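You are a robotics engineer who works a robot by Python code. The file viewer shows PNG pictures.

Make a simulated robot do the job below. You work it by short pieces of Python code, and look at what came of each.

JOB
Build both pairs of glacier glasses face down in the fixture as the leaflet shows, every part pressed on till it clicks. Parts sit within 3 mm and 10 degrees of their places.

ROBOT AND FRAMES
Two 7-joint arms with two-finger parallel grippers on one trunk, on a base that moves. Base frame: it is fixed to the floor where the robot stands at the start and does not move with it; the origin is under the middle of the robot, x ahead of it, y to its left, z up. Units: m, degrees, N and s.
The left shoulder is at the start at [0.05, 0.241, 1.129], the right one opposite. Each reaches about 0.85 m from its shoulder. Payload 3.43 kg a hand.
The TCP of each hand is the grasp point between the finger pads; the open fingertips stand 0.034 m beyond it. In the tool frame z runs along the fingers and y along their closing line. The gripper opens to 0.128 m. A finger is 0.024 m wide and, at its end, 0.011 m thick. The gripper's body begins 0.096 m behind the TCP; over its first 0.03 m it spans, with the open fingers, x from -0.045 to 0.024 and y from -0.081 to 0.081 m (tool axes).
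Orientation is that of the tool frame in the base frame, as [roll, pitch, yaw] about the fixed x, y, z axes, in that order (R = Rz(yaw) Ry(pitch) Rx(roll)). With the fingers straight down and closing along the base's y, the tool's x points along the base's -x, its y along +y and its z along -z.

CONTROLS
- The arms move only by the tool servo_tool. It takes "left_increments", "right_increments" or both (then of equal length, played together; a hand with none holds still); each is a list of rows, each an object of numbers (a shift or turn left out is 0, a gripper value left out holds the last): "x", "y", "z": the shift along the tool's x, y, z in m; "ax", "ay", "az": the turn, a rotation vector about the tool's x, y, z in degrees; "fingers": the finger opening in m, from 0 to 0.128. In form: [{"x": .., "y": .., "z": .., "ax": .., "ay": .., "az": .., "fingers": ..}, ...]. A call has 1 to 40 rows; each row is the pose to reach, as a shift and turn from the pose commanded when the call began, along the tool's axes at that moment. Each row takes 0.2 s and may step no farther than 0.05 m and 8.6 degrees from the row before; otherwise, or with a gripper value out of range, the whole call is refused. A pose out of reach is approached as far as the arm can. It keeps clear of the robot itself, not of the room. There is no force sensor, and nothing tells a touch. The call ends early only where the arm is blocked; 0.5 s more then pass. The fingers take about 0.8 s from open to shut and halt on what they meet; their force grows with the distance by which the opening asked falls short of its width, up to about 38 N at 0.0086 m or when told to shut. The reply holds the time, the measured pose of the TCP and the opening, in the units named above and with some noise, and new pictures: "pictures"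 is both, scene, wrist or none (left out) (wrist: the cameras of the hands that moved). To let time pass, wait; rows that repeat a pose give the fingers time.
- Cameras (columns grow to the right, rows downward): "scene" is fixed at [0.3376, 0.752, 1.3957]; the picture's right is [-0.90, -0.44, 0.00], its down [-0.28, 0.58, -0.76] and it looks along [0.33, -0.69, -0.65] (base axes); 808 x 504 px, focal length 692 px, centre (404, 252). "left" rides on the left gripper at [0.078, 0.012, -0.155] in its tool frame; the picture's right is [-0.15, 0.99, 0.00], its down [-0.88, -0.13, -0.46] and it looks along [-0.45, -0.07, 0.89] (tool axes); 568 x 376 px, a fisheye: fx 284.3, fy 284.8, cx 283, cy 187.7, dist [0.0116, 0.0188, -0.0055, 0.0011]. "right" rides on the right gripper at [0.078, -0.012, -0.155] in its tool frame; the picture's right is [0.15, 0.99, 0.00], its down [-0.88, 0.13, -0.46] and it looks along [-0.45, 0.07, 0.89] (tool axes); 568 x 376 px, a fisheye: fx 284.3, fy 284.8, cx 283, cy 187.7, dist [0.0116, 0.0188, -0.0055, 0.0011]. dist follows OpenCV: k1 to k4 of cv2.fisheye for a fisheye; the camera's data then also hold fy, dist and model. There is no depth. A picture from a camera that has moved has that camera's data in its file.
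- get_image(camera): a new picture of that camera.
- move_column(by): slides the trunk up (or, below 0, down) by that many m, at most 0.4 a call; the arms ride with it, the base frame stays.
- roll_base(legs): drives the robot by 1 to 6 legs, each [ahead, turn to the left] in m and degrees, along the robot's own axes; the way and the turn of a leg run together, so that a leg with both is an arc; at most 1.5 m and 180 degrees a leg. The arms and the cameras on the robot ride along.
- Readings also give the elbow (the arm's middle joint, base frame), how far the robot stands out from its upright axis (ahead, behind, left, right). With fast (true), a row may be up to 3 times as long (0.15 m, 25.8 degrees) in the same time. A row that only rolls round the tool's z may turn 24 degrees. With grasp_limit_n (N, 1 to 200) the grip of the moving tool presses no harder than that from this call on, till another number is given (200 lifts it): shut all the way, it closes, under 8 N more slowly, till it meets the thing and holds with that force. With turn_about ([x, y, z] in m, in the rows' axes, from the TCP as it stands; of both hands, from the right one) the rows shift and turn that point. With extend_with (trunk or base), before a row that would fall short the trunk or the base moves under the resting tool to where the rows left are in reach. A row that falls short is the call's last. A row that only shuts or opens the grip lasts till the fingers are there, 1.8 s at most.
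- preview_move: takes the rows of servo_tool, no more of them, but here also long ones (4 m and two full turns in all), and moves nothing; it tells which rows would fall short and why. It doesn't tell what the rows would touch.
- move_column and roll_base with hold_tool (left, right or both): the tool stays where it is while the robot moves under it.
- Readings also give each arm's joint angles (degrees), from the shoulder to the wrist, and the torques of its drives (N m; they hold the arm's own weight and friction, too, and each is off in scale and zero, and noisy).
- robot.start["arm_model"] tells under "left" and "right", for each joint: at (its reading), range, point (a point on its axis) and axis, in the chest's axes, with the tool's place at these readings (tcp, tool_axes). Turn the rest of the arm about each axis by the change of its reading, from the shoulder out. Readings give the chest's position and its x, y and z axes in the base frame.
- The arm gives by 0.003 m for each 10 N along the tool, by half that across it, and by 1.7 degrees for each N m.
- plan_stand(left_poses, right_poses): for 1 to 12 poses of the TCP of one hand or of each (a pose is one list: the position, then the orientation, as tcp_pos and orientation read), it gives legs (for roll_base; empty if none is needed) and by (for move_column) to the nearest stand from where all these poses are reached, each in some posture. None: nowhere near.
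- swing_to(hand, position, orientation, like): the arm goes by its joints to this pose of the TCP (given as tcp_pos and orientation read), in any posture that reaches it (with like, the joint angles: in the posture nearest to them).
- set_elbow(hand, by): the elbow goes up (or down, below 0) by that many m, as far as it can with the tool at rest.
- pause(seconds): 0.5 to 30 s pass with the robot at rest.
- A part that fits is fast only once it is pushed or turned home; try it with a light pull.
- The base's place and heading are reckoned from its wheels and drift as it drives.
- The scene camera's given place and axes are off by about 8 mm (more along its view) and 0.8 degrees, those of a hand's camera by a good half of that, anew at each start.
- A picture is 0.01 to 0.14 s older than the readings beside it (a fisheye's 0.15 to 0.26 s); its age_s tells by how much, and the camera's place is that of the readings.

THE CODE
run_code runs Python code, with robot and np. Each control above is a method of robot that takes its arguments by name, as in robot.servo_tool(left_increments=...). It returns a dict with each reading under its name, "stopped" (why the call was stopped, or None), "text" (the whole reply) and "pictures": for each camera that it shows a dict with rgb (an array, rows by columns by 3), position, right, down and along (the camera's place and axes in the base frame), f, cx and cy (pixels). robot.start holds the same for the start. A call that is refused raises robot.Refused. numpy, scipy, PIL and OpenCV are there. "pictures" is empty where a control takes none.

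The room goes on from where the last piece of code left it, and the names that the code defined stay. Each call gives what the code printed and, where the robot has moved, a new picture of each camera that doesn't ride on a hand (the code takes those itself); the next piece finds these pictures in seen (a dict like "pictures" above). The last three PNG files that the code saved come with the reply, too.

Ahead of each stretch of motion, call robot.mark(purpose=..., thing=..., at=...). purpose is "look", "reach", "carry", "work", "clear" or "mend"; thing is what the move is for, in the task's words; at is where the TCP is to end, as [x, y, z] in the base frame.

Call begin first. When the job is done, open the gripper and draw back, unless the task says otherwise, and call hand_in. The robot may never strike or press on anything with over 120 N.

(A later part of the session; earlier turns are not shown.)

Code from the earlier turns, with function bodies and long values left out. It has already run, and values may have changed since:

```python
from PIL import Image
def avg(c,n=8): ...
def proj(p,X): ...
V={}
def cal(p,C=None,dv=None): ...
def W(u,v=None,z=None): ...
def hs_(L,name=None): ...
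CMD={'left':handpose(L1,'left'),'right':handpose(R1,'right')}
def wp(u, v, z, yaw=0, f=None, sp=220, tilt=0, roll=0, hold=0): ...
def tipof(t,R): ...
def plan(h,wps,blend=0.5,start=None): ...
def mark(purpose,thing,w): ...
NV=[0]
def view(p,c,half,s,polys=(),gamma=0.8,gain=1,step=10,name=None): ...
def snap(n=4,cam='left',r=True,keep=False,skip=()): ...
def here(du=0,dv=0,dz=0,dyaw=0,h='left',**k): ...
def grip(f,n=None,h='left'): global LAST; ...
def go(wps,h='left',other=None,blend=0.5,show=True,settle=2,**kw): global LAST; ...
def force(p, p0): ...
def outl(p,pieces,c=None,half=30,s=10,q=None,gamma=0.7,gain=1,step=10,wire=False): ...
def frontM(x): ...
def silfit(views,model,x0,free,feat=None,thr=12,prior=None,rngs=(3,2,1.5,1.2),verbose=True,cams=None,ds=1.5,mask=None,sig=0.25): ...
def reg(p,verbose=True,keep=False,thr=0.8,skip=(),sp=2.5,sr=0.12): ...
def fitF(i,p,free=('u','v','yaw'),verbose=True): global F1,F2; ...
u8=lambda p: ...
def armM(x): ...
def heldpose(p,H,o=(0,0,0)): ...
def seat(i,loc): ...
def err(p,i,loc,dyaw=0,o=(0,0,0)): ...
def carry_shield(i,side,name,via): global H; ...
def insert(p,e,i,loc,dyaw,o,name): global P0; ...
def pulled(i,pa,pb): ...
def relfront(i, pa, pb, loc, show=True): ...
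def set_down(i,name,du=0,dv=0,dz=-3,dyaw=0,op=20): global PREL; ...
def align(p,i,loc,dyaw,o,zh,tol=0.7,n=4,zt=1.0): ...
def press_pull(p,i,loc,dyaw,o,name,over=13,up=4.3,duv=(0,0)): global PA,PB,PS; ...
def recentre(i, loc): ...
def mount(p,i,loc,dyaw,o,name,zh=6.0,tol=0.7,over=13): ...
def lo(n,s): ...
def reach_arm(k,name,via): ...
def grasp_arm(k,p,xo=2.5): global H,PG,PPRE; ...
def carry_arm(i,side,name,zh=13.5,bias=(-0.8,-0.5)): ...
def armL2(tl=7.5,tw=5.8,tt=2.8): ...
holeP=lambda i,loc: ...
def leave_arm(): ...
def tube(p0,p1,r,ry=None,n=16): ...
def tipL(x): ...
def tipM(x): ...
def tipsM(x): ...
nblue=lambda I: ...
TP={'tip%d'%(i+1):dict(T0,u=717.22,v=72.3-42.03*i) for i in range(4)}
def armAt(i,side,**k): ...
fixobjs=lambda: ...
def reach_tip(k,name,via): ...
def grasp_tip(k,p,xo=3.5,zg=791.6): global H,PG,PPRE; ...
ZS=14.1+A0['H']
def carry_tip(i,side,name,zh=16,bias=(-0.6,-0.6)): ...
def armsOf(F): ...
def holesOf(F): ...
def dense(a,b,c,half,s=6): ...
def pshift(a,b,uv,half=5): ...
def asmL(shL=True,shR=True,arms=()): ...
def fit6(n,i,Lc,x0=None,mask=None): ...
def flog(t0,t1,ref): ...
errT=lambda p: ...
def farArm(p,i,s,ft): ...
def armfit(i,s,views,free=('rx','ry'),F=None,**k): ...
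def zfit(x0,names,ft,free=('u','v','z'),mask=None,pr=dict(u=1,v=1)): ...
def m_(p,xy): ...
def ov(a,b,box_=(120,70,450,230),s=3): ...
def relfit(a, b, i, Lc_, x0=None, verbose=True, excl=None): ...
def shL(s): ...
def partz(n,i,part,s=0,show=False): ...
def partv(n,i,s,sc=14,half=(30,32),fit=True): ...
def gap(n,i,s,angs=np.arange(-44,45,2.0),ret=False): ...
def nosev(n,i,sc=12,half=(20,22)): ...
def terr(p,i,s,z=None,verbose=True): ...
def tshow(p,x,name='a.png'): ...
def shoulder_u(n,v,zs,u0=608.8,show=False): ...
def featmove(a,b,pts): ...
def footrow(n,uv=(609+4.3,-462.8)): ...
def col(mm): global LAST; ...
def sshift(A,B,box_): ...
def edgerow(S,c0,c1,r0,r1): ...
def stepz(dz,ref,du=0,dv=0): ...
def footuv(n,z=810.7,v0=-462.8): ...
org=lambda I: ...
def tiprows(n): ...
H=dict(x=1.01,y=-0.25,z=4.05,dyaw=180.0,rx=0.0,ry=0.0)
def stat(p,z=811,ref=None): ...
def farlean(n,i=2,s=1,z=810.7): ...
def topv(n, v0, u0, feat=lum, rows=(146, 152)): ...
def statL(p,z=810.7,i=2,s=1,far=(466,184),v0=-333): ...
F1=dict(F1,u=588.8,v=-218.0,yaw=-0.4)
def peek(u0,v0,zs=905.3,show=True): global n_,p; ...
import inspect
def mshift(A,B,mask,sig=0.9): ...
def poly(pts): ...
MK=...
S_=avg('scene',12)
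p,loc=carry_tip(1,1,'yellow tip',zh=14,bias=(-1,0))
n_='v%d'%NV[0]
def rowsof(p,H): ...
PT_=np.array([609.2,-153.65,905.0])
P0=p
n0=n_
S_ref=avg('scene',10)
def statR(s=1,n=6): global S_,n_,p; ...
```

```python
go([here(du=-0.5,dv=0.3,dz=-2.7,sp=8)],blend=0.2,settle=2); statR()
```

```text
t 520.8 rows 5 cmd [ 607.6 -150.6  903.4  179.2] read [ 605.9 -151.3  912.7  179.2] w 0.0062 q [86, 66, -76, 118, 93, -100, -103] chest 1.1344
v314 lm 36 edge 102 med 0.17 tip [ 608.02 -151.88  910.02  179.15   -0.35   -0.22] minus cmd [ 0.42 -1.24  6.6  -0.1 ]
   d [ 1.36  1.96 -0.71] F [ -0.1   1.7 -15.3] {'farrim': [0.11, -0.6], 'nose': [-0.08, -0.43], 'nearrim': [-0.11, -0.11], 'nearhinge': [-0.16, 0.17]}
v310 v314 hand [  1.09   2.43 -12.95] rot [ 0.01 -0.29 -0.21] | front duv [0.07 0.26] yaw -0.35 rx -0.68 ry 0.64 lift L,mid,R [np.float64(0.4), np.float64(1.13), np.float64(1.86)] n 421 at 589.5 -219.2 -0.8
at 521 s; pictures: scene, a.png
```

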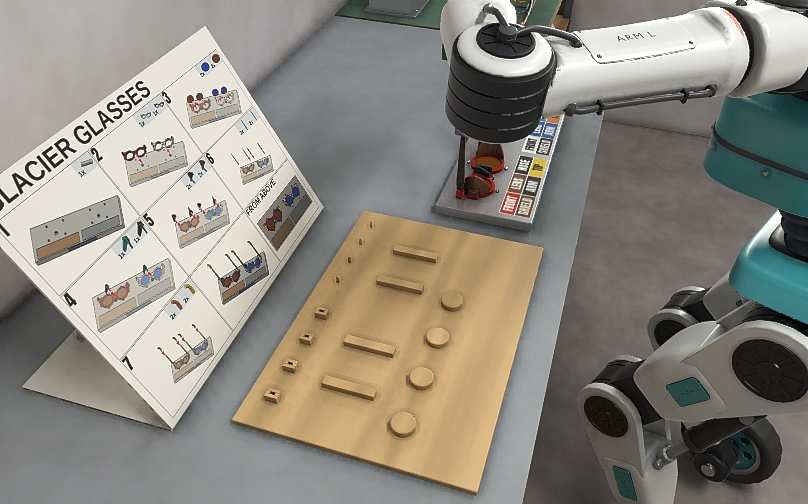

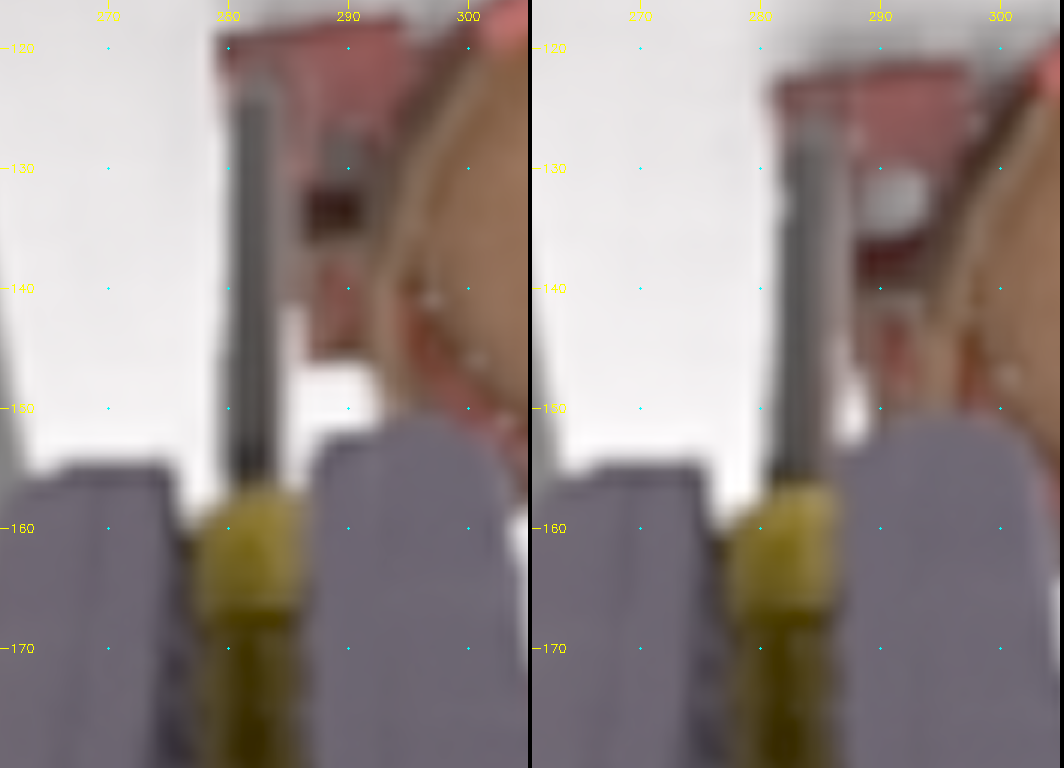

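```python
go([here(du=-0.1,dv=-0.2,dz=3.4,sp=10),here(du=-0.6,dv=-0.8,dz=5.5,sp=7),here(du=-1.2,dv=-1.7,dz=6.9,sp=5)],blend=0.2,settle=2); statR(); nA=n_; SA_=S_
```

```text
t 522.7 rows 9 cmd [ 606.4 -152.3  910.3  179.2] read [ 602.  -152.5  911.   179.3] w 0.0062 q [86, 66, -76, 118, 94, -100, -103] chest 1.1343
v315 lm 37 edge 107 med 0.22 tip [ 605.23 -152.61  910.67  179.14   -0.03   -0.03] minus cmd [-1.17 -0.27  0.35 -0.11]
   d [-1.47  1.25 -0.08] F [-0.3  3.1 -0.6] {'farrim': [0.16, -0.13], 'nose': [0.11, -0.11], 'nearrim': [0.06, 0.05], 'nearhinge': [0.0, -0.04]}
v310 v315 hand [ -1.71   1.7  -12.3 ] rot [-0.    0.03 -0.01] | front duv [0.02 0.12] yaw -0.19 rx -0.09 ry -0.73 lift L,mid,R [np.float64(0.28), np.float64(0.37), np.float64(0.47)] n 421 at 589.5 -219.2 -0.8
at 523 s; pictures: scene, a.png
```

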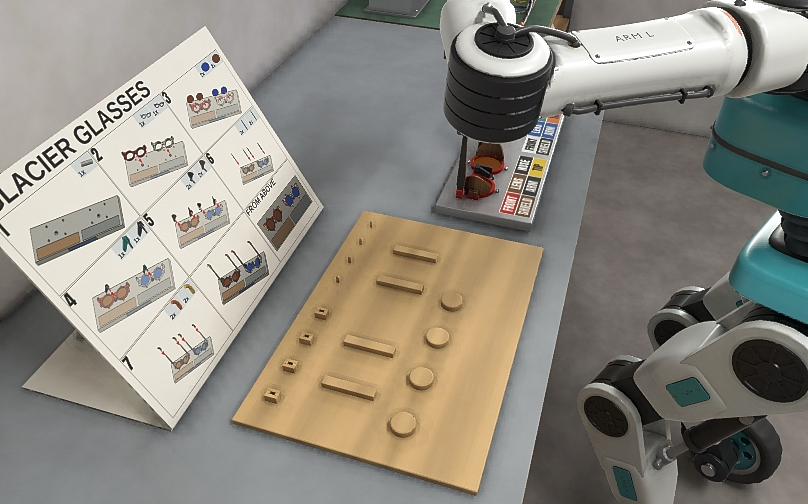

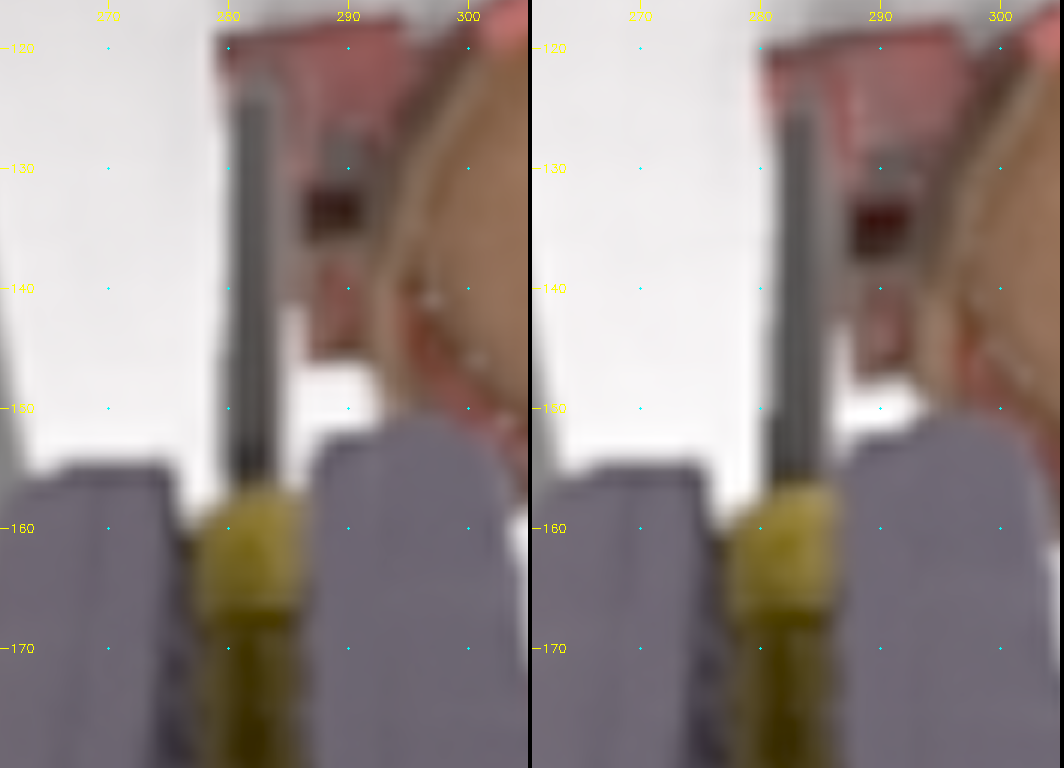

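```python
go([here(du=0.7,dv=-1.2,dz=1.3,sp=5)],blend=0.1,settle=2); statR()
relfit(nA,n_,1,asmL(arms=(-1,))); print({k:mshift(SA_,S_,m)[0] for k,m in MK.items()})
```

```text
t 523.8 rows 5 cmd [ 607.1 -153.5  911.6  179.2] read [ 603.  -152.8  913.7  179.3] w 0.0062 q [86, 66, -76, 118, 94, -100, -102] chest 1.1344
v316 lm 37 edge 106 med 0.19 tip [ 605.34 -153.36  911.65  179.17    0.03    0.01] minus cmd [-1.75  0.18  0.03 -0.08]
   d [-1.36  0.51  0.9 ] F [ 0.6  0.  -0.1] {'farrim': [-0.12, 0.02], 'nose': [-0.09, -0.18], 'nearrim': [-0.12, -0.13], 'nearhinge': [-0.24, -0.34]}
v310 v316 hand [ -1.59   0.95 -11.32] rot [0.03 0.09 0.03] | front duv [0.34 0.58] yaw -0.12 rx 0.57 ry -0.87 lift L,mid,R [np.float64(1.16), np.float64(0.54), np.float64(-0.08)] n 421 at 589.5 -219.2 -0.8
v315 v316 hand [ 0.12 -0.75  0.98] rot [0.03 0.06 0.04] | front duv [0.29 0.42] yaw 0.07 rx 0.64 ry -0.11 lift L,mid,R [np.float64(0.81), np.float64(0.11), np.float64(-0.59)] n 434 at 589.2 -219.1 -1.2
{'farrim': [-0.28, 0.15], 'nose': [-0.19, -0.07], 'nearrim': [-0.16, -0.17], 'nearhinge': [-0.28, -0.26]}
at 524 s; pictures: scene, a.png
```

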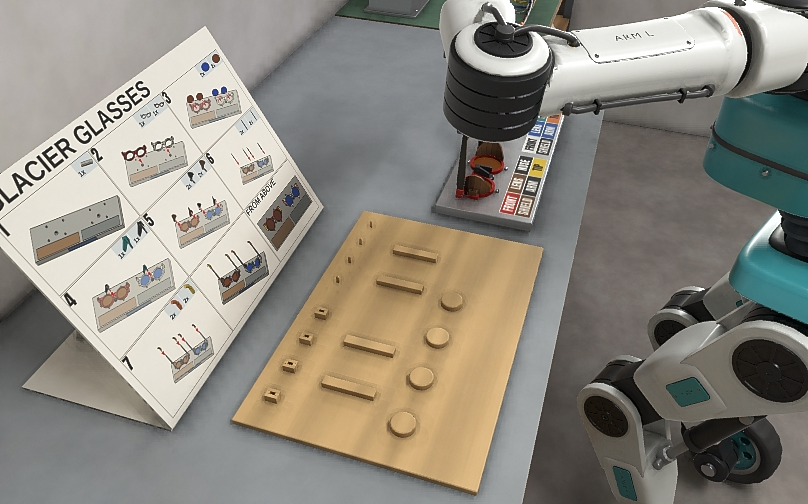

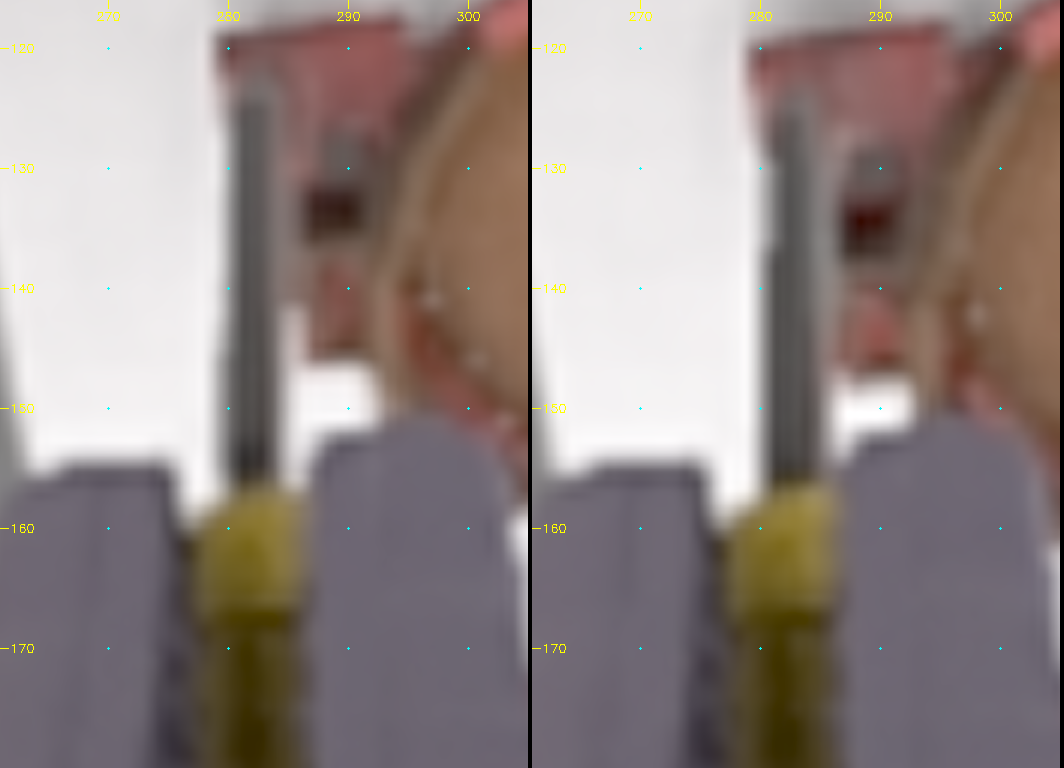

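```python
nH=n_; SH_=S_
go([here(du=0.8,dv=0.2,dz=-0.9,sp=5)],blend=0.1,settle=2); statR(); nB=n_; SB_=S_
mark("clear","yellow tip",here())
grip(18,200)
p=snap(8); n_='v%d'%NV[0]; S_=avg('scene',12)
for k,m in MK.items(): print(k,mshift(SB_,S_,m),mshift(SH_,S_,m),mshift(S_ref,S_,m))
relfit(nB,n_,1,asmL(arms=(-1,))); relfit(nH,n_,1,asmL(arms=(-1,))); relfit(n0,n_,1,asmL(arms=(-1,)))
fitF(1,p)
hs_([view(V[n],(283,168),(28,58),8,gamma=0.6) for n in(nB,n_)],'a.png')
```

```text
t 524.7 rows 4 cmd [ 607.9 -153.3  910.7  179.2] read [ 605.2 -153.2  912.3  179.3] w 0.0062 q [86, 65, -76, 118, 93, -100, -103] chest 1.1344
v317 lm 35 edge 107 med 0.18 tip [ 606.56 -154.07  910.79  179.14   -0.03   -0.  ] minus cmd [-1.34 -0.74  0.07 -0.11]
   d [-0.14 -0.21  0.04] F [-1.5  1.9  1.3] {'farrim': [0.16, -0.07], 'nose': [-0.1, -0.14], 'nearrim': [-0.29, -0.24], 'nearhinge': [-0.38, -0.32]}
v310 v317 hand [ -0.37   0.23 -12.18] rot [-0.    0.02  0.02] | front duv [ 0.24 -0.24] yaw -0.64 rx 0.24 ry -0.32 lift L,mid,R [np.float64(0.43), np.float64(0.17), np.float64(-0.08)] n 421 at 589.5 -219.2 -0.8
t 525.3 w 0.0185 
v318 lm 34 edge 101 med 0.17 tip [ 606.59 -153.99  910.81  179.14   -0.     -0.01] minus cmd [-1.31 -0.65  0.08 -0.1 ]
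farrim ([-0.02, 0.01], 1.76) ([0.27, -0.09], 2.66) ([0.13, -0.07], 1.95)
nose ([0.02, 0.01], 1.63) ([0.0, 0.04], 2.73) ([-0.08, -0.12], 1.99)
nearrim ([0.0, 0.06], 2.28) ([-0.12, -0.04], 2.93) ([-0.28, -0.18], 3.18)
nearhinge ([-0.01, 0.11], 2.29) ([-0.16, 0.13], 2.76) ([-0.4, -0.2], 3.11)
v317 v318 hand [0.04 0.09 0.02] rot [ 0.    0.03 -0.01] | front duv [0.02 0.03] yaw 0.05 rx -0.05 ry 0.19 lift L,mid,R [np.float64(0.04), np.float64(0.1), np.float64(0.15)] n 433 at 589.6 -219.4 -1.4
v316 v318 hand [ 1.25 -0.63 -0.84] rot [-0.03 -0.03 -0.02] | front duv [-0.09 -0.79] yaw -0.36 rx -0.44 ry 0.71 lift L,mid,R [np.float64(-0.84), np.float64(-0.35), np.float64(0.13)] n 427 at 589.5 -218.6 -0.9
v310 v318 hand [ -0.34   0.32 -12.16] rot [-0.    0.05  0.01] | front duv [ 0.24 -0.25] yaw -0.57 rx 0.24 ry -0.17 lift L,mid,R [np.float64(0.37), np.float64(0.11), np.float64(-0.16)] n 421 at 589.5 -219.2 -0.8
u=589.52(0.07) v=-219.73(0.13) yaw=-1.30(0.09) n [145] med 0.23
at 525 s; pictures: scene, a.png
```

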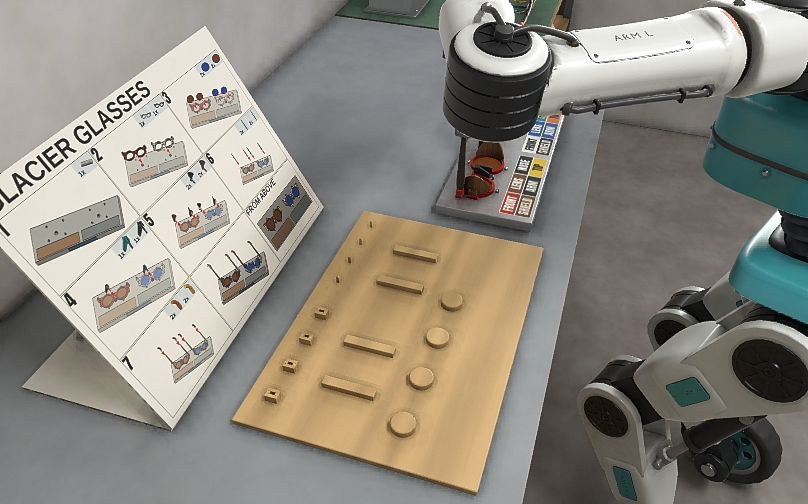

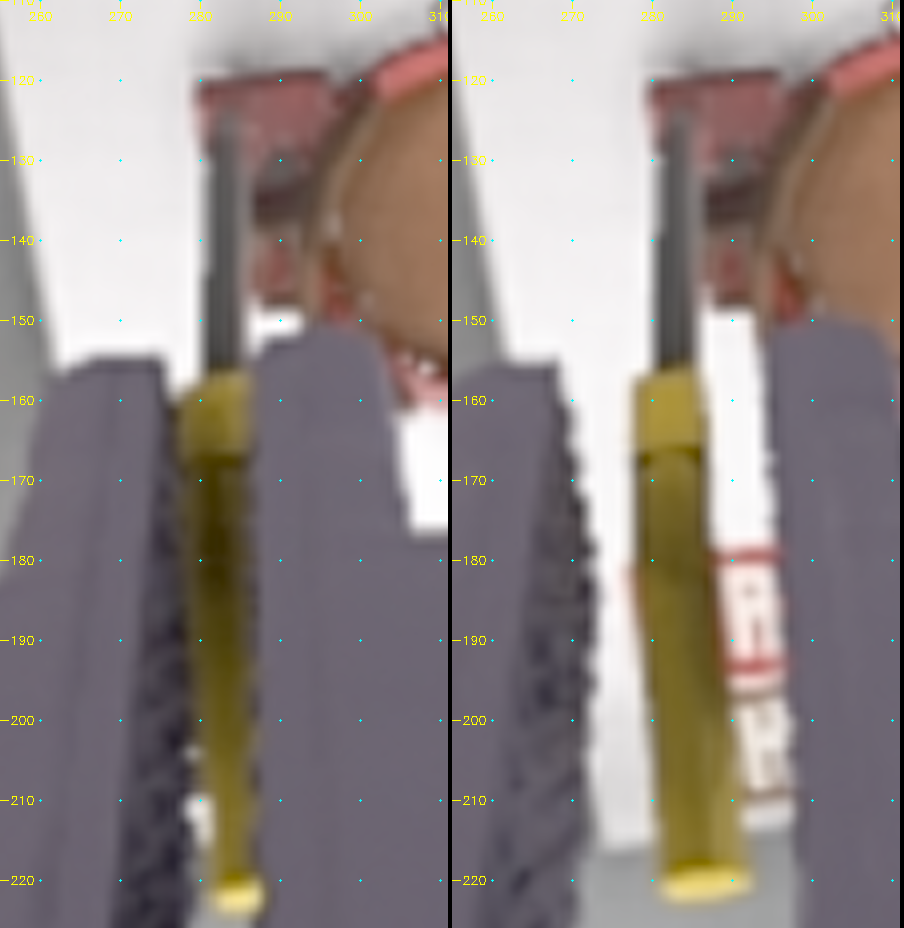

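```python
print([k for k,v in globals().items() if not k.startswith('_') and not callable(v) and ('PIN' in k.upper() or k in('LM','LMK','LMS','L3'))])
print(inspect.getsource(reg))
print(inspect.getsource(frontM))
hs_([outl(p,frontM(F1),c=(360,150),half=(115,60),s=5,gamma=0.8)],'a.png')
Image.fromarray(u8(p)).resize((1136,752),Image.LANCZOS).save('b.png')
```

```text
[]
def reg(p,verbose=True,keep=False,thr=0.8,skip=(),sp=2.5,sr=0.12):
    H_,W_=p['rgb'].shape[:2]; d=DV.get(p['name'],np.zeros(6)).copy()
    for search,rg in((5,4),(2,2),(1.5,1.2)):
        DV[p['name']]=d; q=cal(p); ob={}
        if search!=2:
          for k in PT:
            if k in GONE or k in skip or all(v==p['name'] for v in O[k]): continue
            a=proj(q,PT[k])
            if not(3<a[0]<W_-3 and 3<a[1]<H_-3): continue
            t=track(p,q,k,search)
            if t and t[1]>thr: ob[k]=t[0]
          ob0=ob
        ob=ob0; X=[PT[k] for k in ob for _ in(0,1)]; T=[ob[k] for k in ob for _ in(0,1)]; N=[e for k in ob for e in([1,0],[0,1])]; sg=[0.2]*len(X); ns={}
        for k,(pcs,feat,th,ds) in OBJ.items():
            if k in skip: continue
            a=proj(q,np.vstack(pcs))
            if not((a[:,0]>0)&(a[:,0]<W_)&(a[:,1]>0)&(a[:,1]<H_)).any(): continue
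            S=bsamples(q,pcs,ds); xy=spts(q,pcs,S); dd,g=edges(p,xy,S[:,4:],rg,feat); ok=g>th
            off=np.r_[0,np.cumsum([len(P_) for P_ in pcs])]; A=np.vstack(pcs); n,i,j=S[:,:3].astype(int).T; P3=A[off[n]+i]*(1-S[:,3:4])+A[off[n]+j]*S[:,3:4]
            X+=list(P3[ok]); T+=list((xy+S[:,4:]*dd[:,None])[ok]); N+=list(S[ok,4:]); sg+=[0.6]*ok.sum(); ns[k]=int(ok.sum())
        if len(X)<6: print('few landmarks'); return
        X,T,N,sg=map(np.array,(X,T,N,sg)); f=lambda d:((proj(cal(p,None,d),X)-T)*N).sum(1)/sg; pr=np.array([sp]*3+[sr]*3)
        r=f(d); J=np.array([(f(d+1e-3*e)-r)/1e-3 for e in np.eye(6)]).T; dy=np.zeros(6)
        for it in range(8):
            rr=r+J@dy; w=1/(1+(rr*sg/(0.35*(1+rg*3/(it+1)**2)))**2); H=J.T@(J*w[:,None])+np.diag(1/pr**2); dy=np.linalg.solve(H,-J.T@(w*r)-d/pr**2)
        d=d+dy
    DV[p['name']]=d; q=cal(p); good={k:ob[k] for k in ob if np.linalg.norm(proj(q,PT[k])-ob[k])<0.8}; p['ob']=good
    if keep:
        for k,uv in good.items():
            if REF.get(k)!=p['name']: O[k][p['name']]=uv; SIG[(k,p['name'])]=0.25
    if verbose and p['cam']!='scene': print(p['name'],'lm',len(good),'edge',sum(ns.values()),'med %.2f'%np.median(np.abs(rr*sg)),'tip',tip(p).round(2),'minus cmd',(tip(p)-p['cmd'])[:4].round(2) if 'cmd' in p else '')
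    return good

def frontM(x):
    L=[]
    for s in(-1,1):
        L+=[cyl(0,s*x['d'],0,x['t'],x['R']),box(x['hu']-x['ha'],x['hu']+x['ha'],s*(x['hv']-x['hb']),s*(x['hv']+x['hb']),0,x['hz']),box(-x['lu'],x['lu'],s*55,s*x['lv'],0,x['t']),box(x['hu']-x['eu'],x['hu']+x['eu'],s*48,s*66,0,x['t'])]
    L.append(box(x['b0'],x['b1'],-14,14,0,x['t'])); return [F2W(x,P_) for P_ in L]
at 525 s; pictures: a.png, b.png
```

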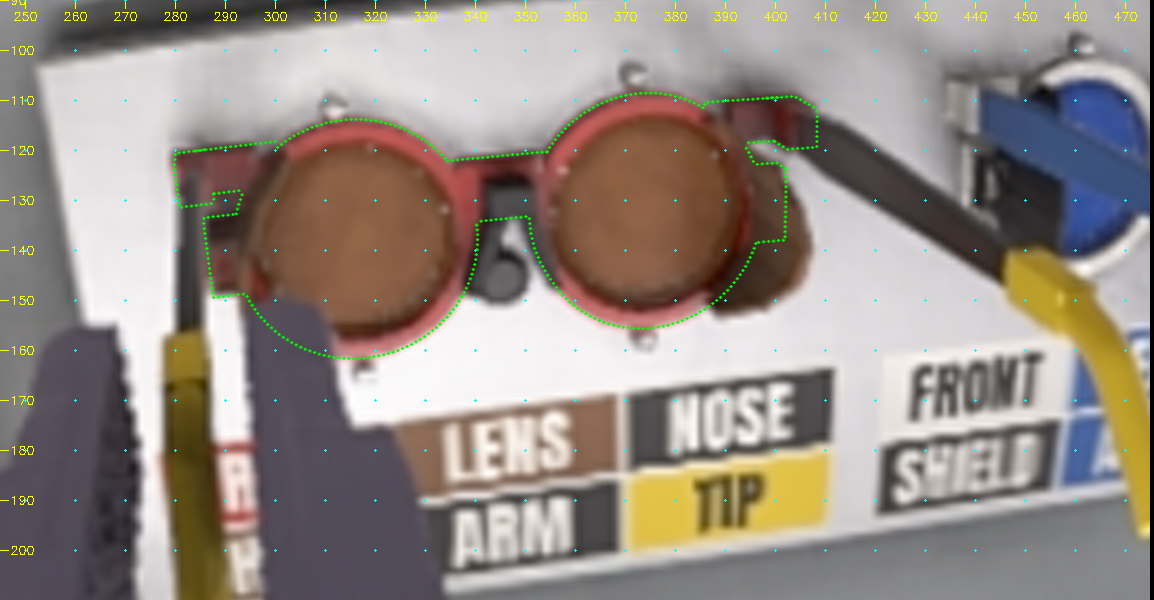

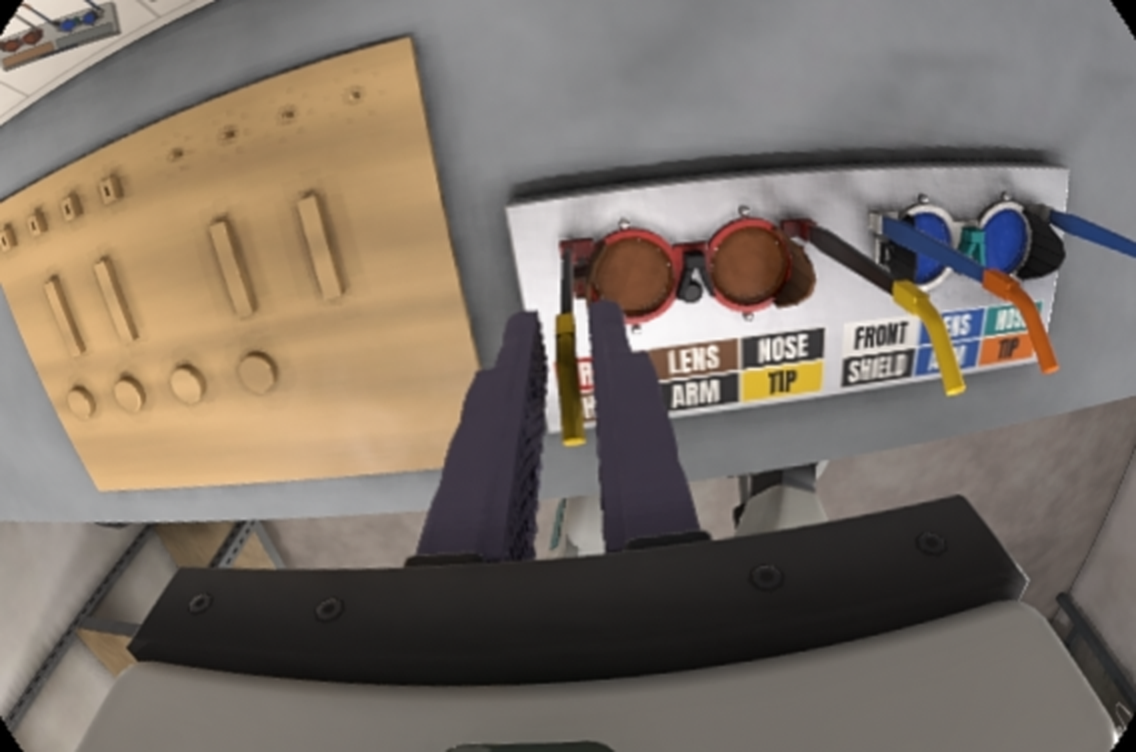

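```python
yel=lambda I:I[...,0]-I[...,2]
out=[]
for i,s in((1,-1),(2,1)):
    T_,ty=seat(i,[19.0,66.0*s,ZS]); x0=dict(TP['tip2'],u=T_[0],v=T_[1],z=T_[2],yaw=ty)
    print(i,s,'seat',T_.round(2),round(ty,2))
    for n in('v309','v318'):
        xs=silfit([V[n]],tipM,x0,['u','v'],feat=None,thr=15,rngs=(4,2.5,1.5,1.2),ds=1)
    out.append(outl(p,tipM(x0)+armM(armAt(i,s)),c=tuple(int(a) for a in proj(cal(p),W(np.array([T_+[0,0,-12]])))[0]),half=(55,55),s=5,gamma=0.8))
hs_(out,'a.png')
```

```text
1 -1 seat [ 607.02 -286.14  905.27] -1.3
u=607.43(0.13) v=-286.01(0.10) n [124] med 0.34
u=606.06(0.12) v=-287.04(0.10) n [130] med 0.29
2 1 seat [ 608.85 -331.6   905.27] -0.3
u=608.24(0.12) v=-332.77(0.12) n [131] med 0.22
u=608.10(0.12) v=-333.14(0.12) n [134] med 0.25
at 525 s; pictures: a.png
```

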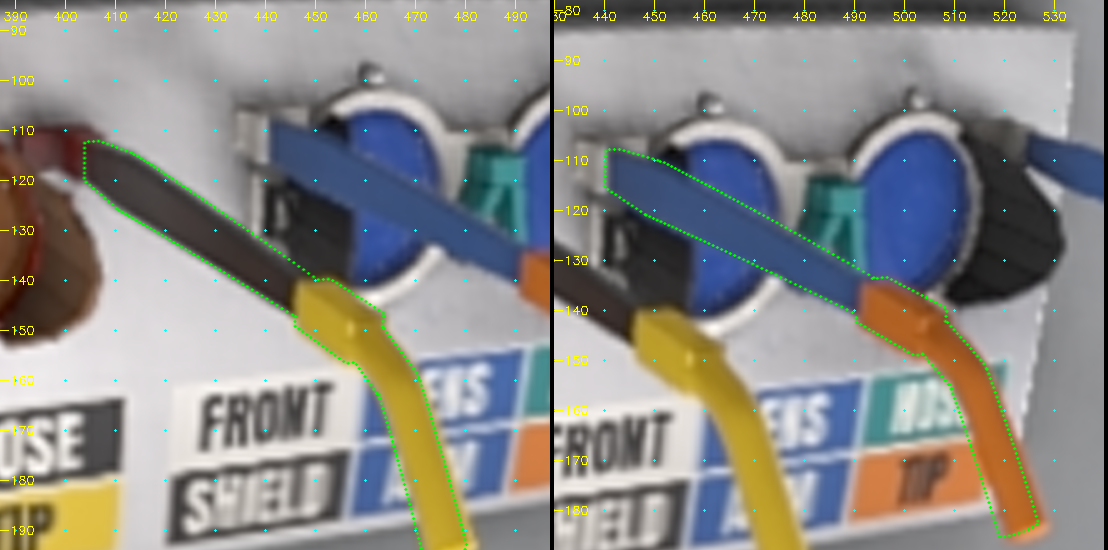

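```python
c=tipof(*CMD['left'])
path=[wp(c[0]+35,c[1]+0.3,c[2]+2,c[3],sp=90),wp(c[0]+52,c[1]-5,965,-180,sp=150),wp(655,-175,1030,-180,sp=180,f=80)]
rows,_=plan('left',path); pv=robot.preview_move(left_increments=rows); print(pv['text'][:400])
mark("clear","glacier glasses",path[-1])
go(path,settle=2)
p=snap(10); S_=avg('scene',10)
Image.fromarray(u8(S_)).crop((410,10,610,240)).resize((1000,1150),Image.LANCZOS).save('s.png')
Image.fromarray(u8(p)).crop((230,90,470,240)).resize((1440,900),Image.LANCZOS).save('a.png')
```

```text
every row is in reach
t 527.6 rows 11 cmd [ 655. -175. 1030. -180.] read [ 651.2 -175.  1031.5  180. ] w 0.08 q [110, 55, -86, 98, 105, -109, -109] chest 1.1321
v319 lm 25 edge 92 med 0.25 tip [ 653.61 -175.45 1030.89  179.82   -0.14    0.03] minus cmd [ -1.39  -0.45   0.89 359.82]
at 528 s; pictures: scene, s.png, a.png
```

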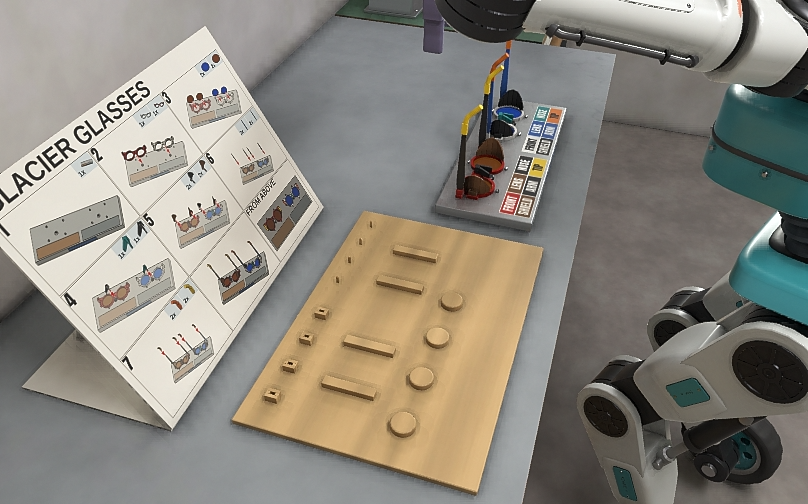

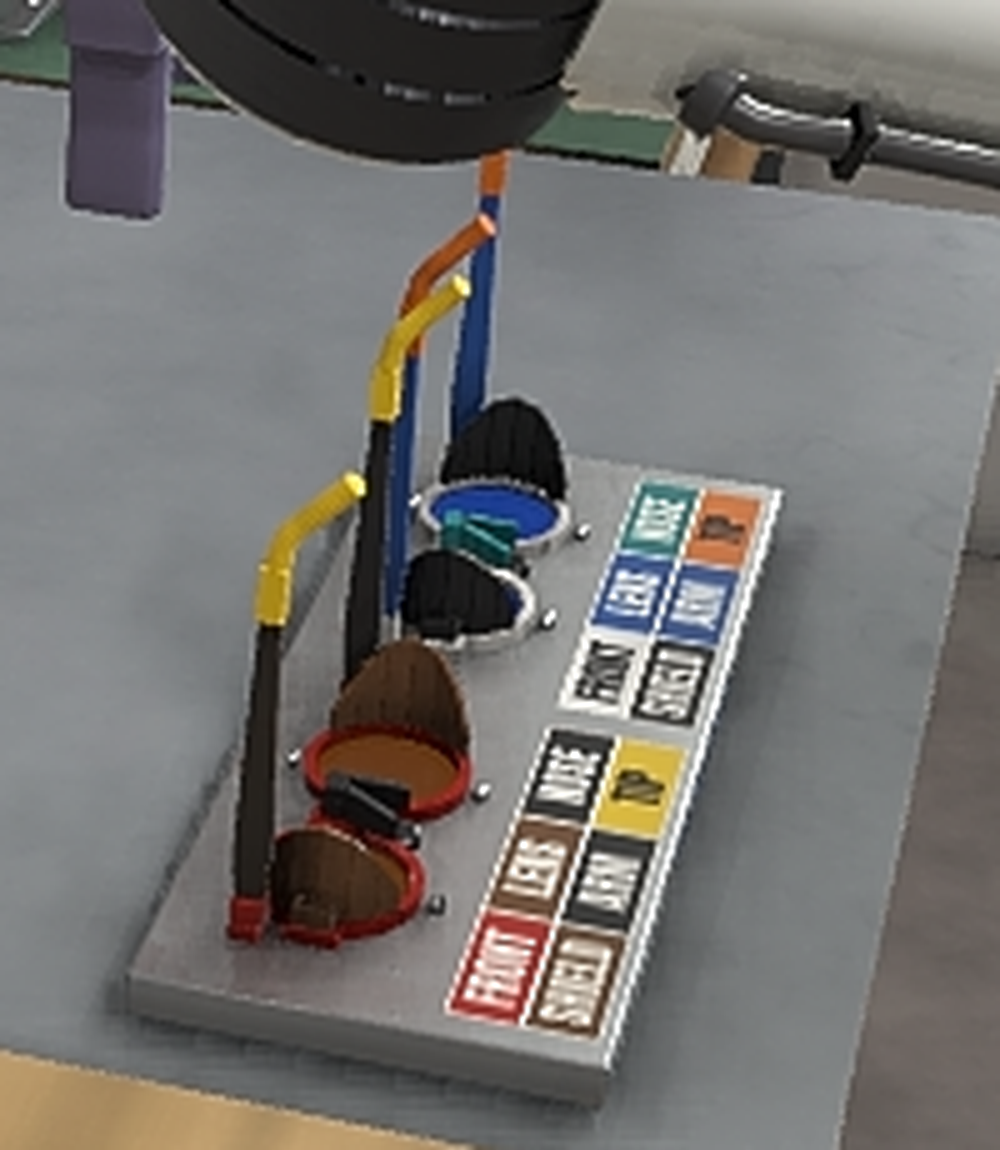

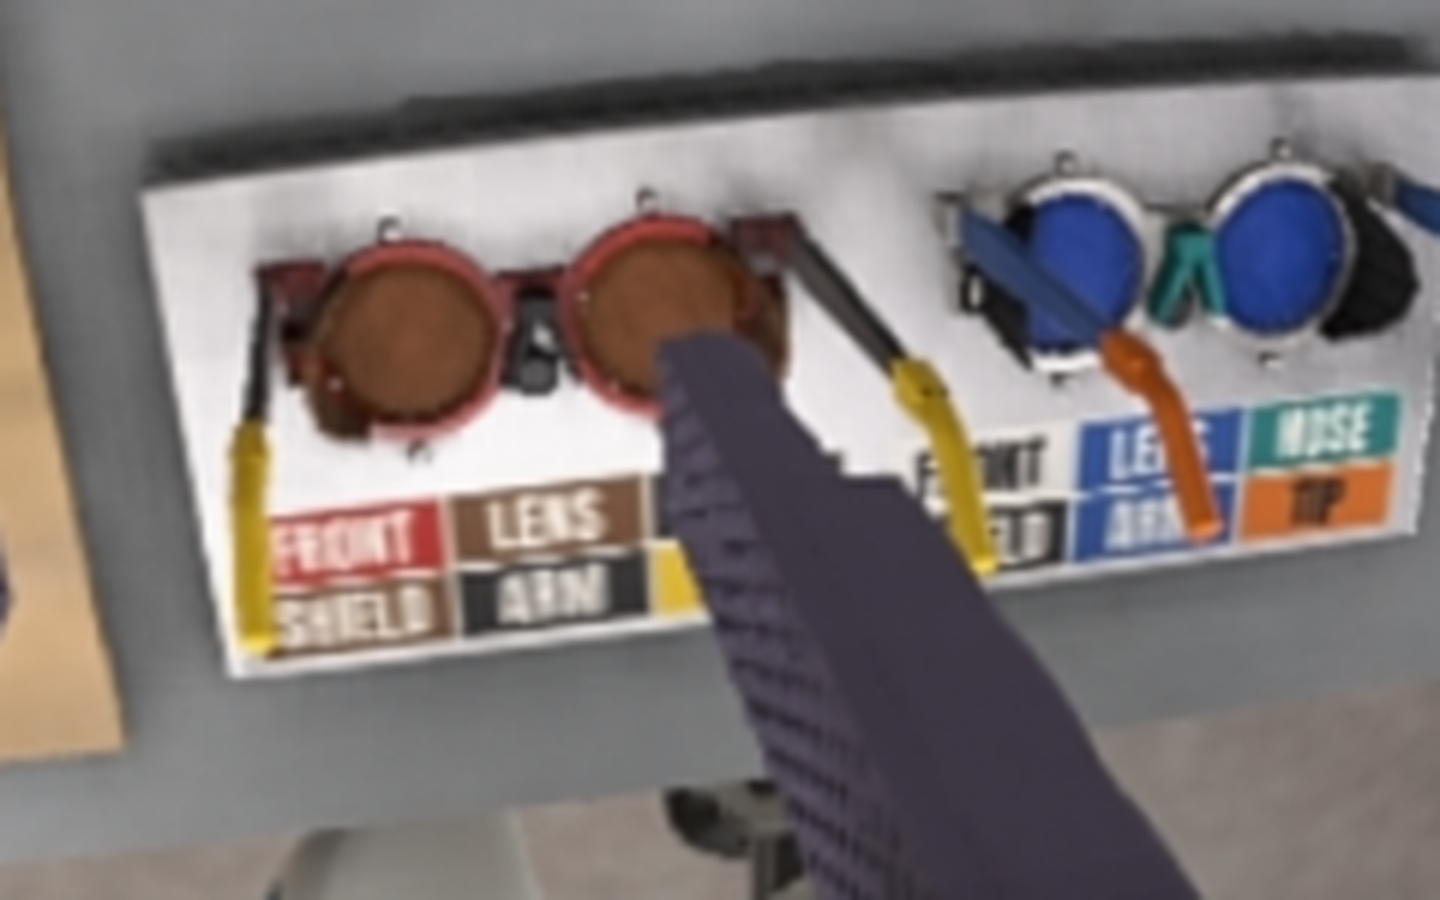

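```python
Sv=snap(12,'scene'); pw=V['v319']
fitF(1,pw); fitF(2,pw)
for i,s in((1,1),(1,-1),(2,1),(2,-1)):
    T_,ty=seat(i,[19.0,66.0*s,ZS]); x0=dict(TP['tip2'],u=T_[0],v=T_[1],z=T_[2],yaw=ty)
    try:
        xs=silfit([pw,Sv],tipM,x0,['u','v','z','yaw'],feat=None,thr=15,rngs=(2.5,2,1.5,1.2),ds=0.7,verbose=False)
        print(i,s,'tip minus seat',np.round([xs['u']-T_[0],xs['v']-T_[1],xs['z']-T_[2],xs['yaw']-ty],1))
    except Exception as e: print(i,s,e)
Image.fromarray(u8(Sv)).crop((130,160,330,400)).resize((1000,1200),Image.LANCZOS).save('s.png')
Image.fromarray(u8(pw)).resize((1420,940),Image.LANCZOS).save('a.png')
```

```text
u=589.15(0.12) v=-219.85(0.20) yaw=-1.20(0.16) n [101] med 0.22
u=589.45(0.14) v=-397.41(0.23) yaw=-0.13(0.21) n [97] med 0.22
1 1 tip minus seat [0.3 0.2 0.1 0.2]
1 -1 tip minus seat [ 0.5  0.2  1.  -0.9]
2 1 tip minus seat [ 0.4 -0.1  1.   1.6]
2 -1 tip minus seat [ 0.6 -1.1 -0.7  4.9]
at 528 s; pictures: s.png, a.png
```

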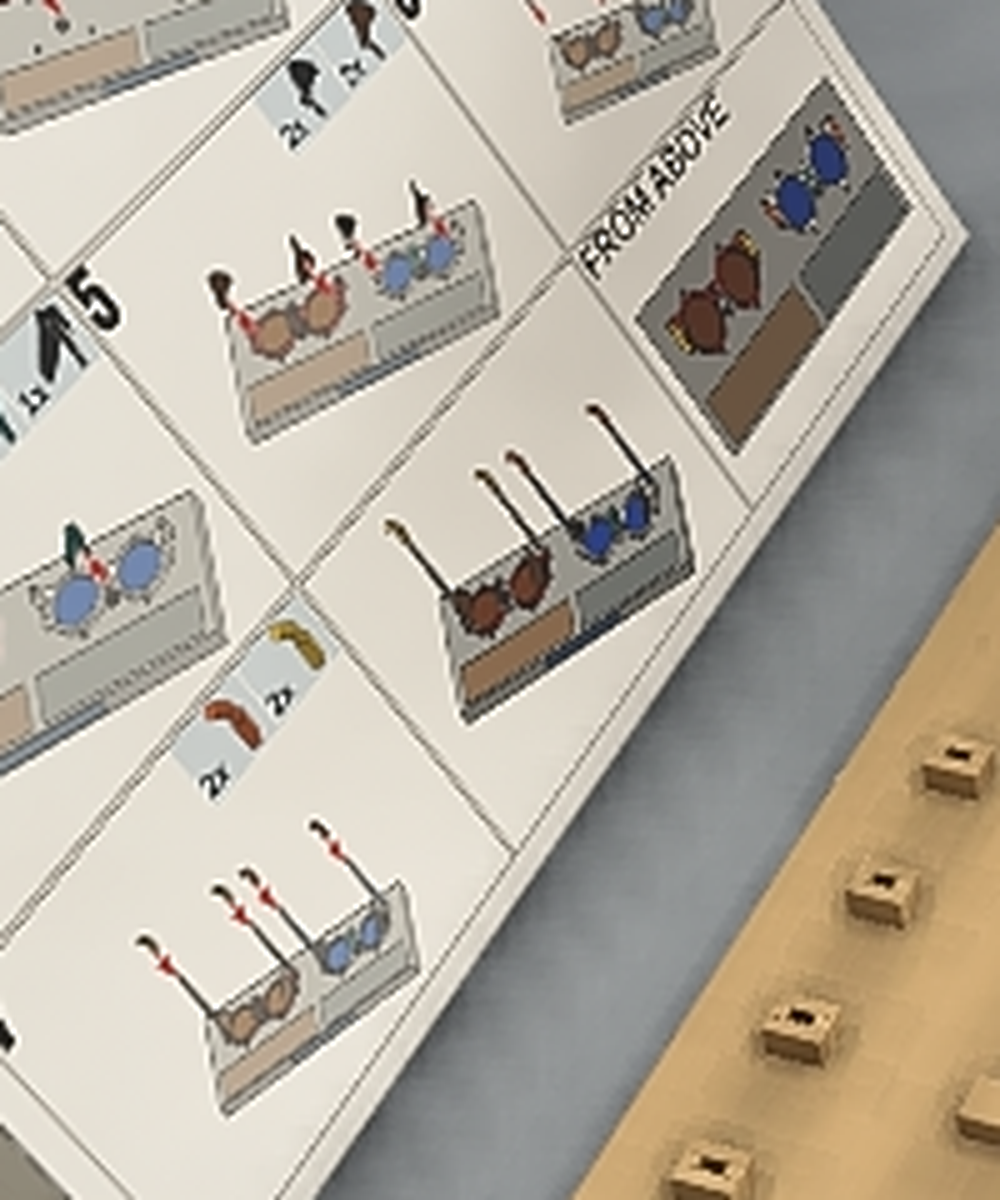

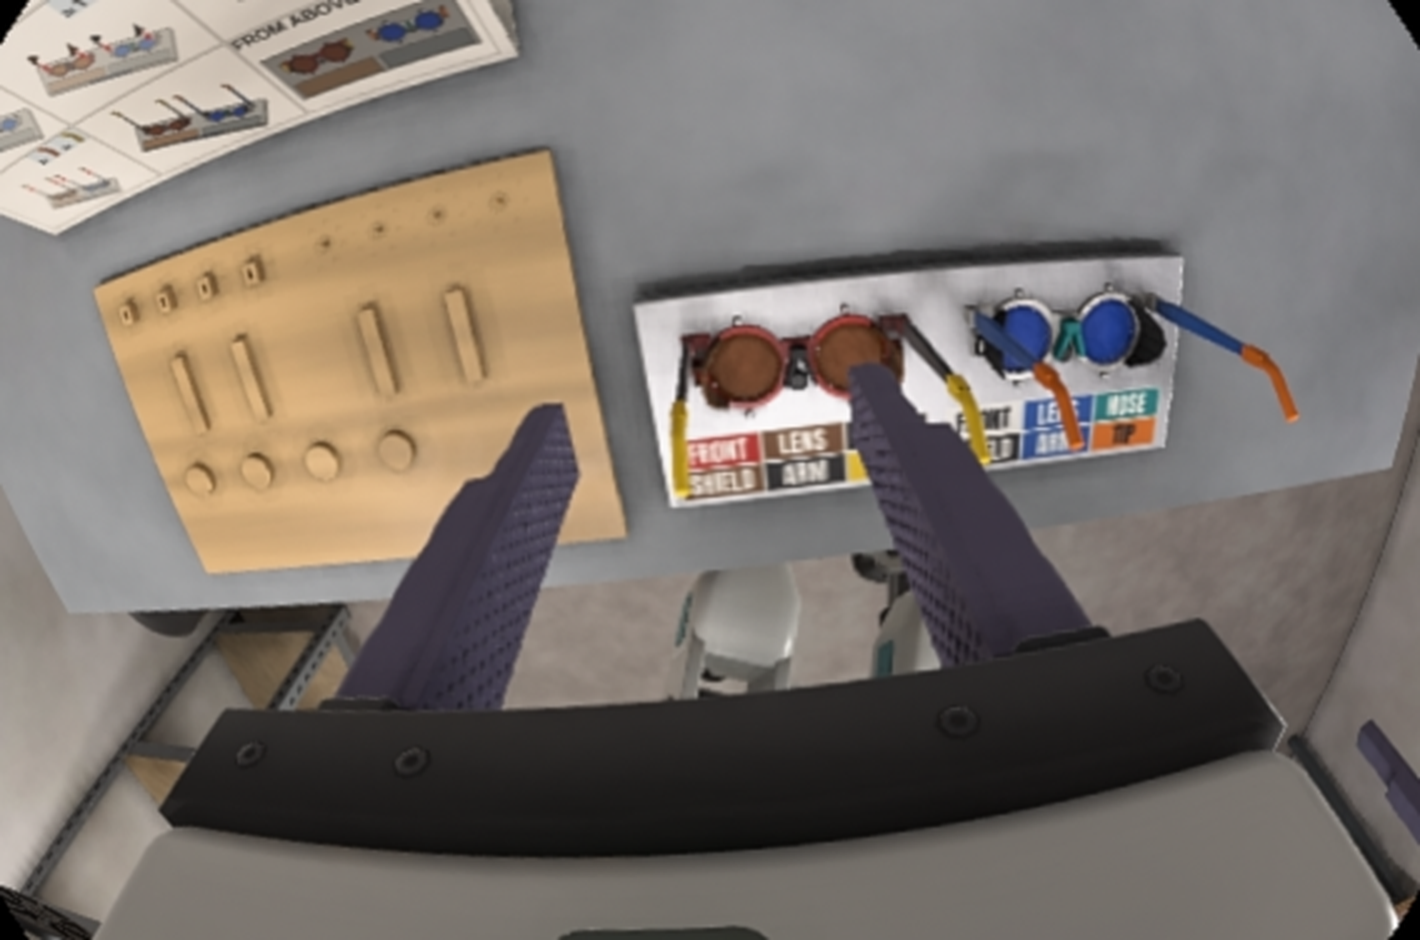

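Request:
hand_in()

```text
Handed in.
```

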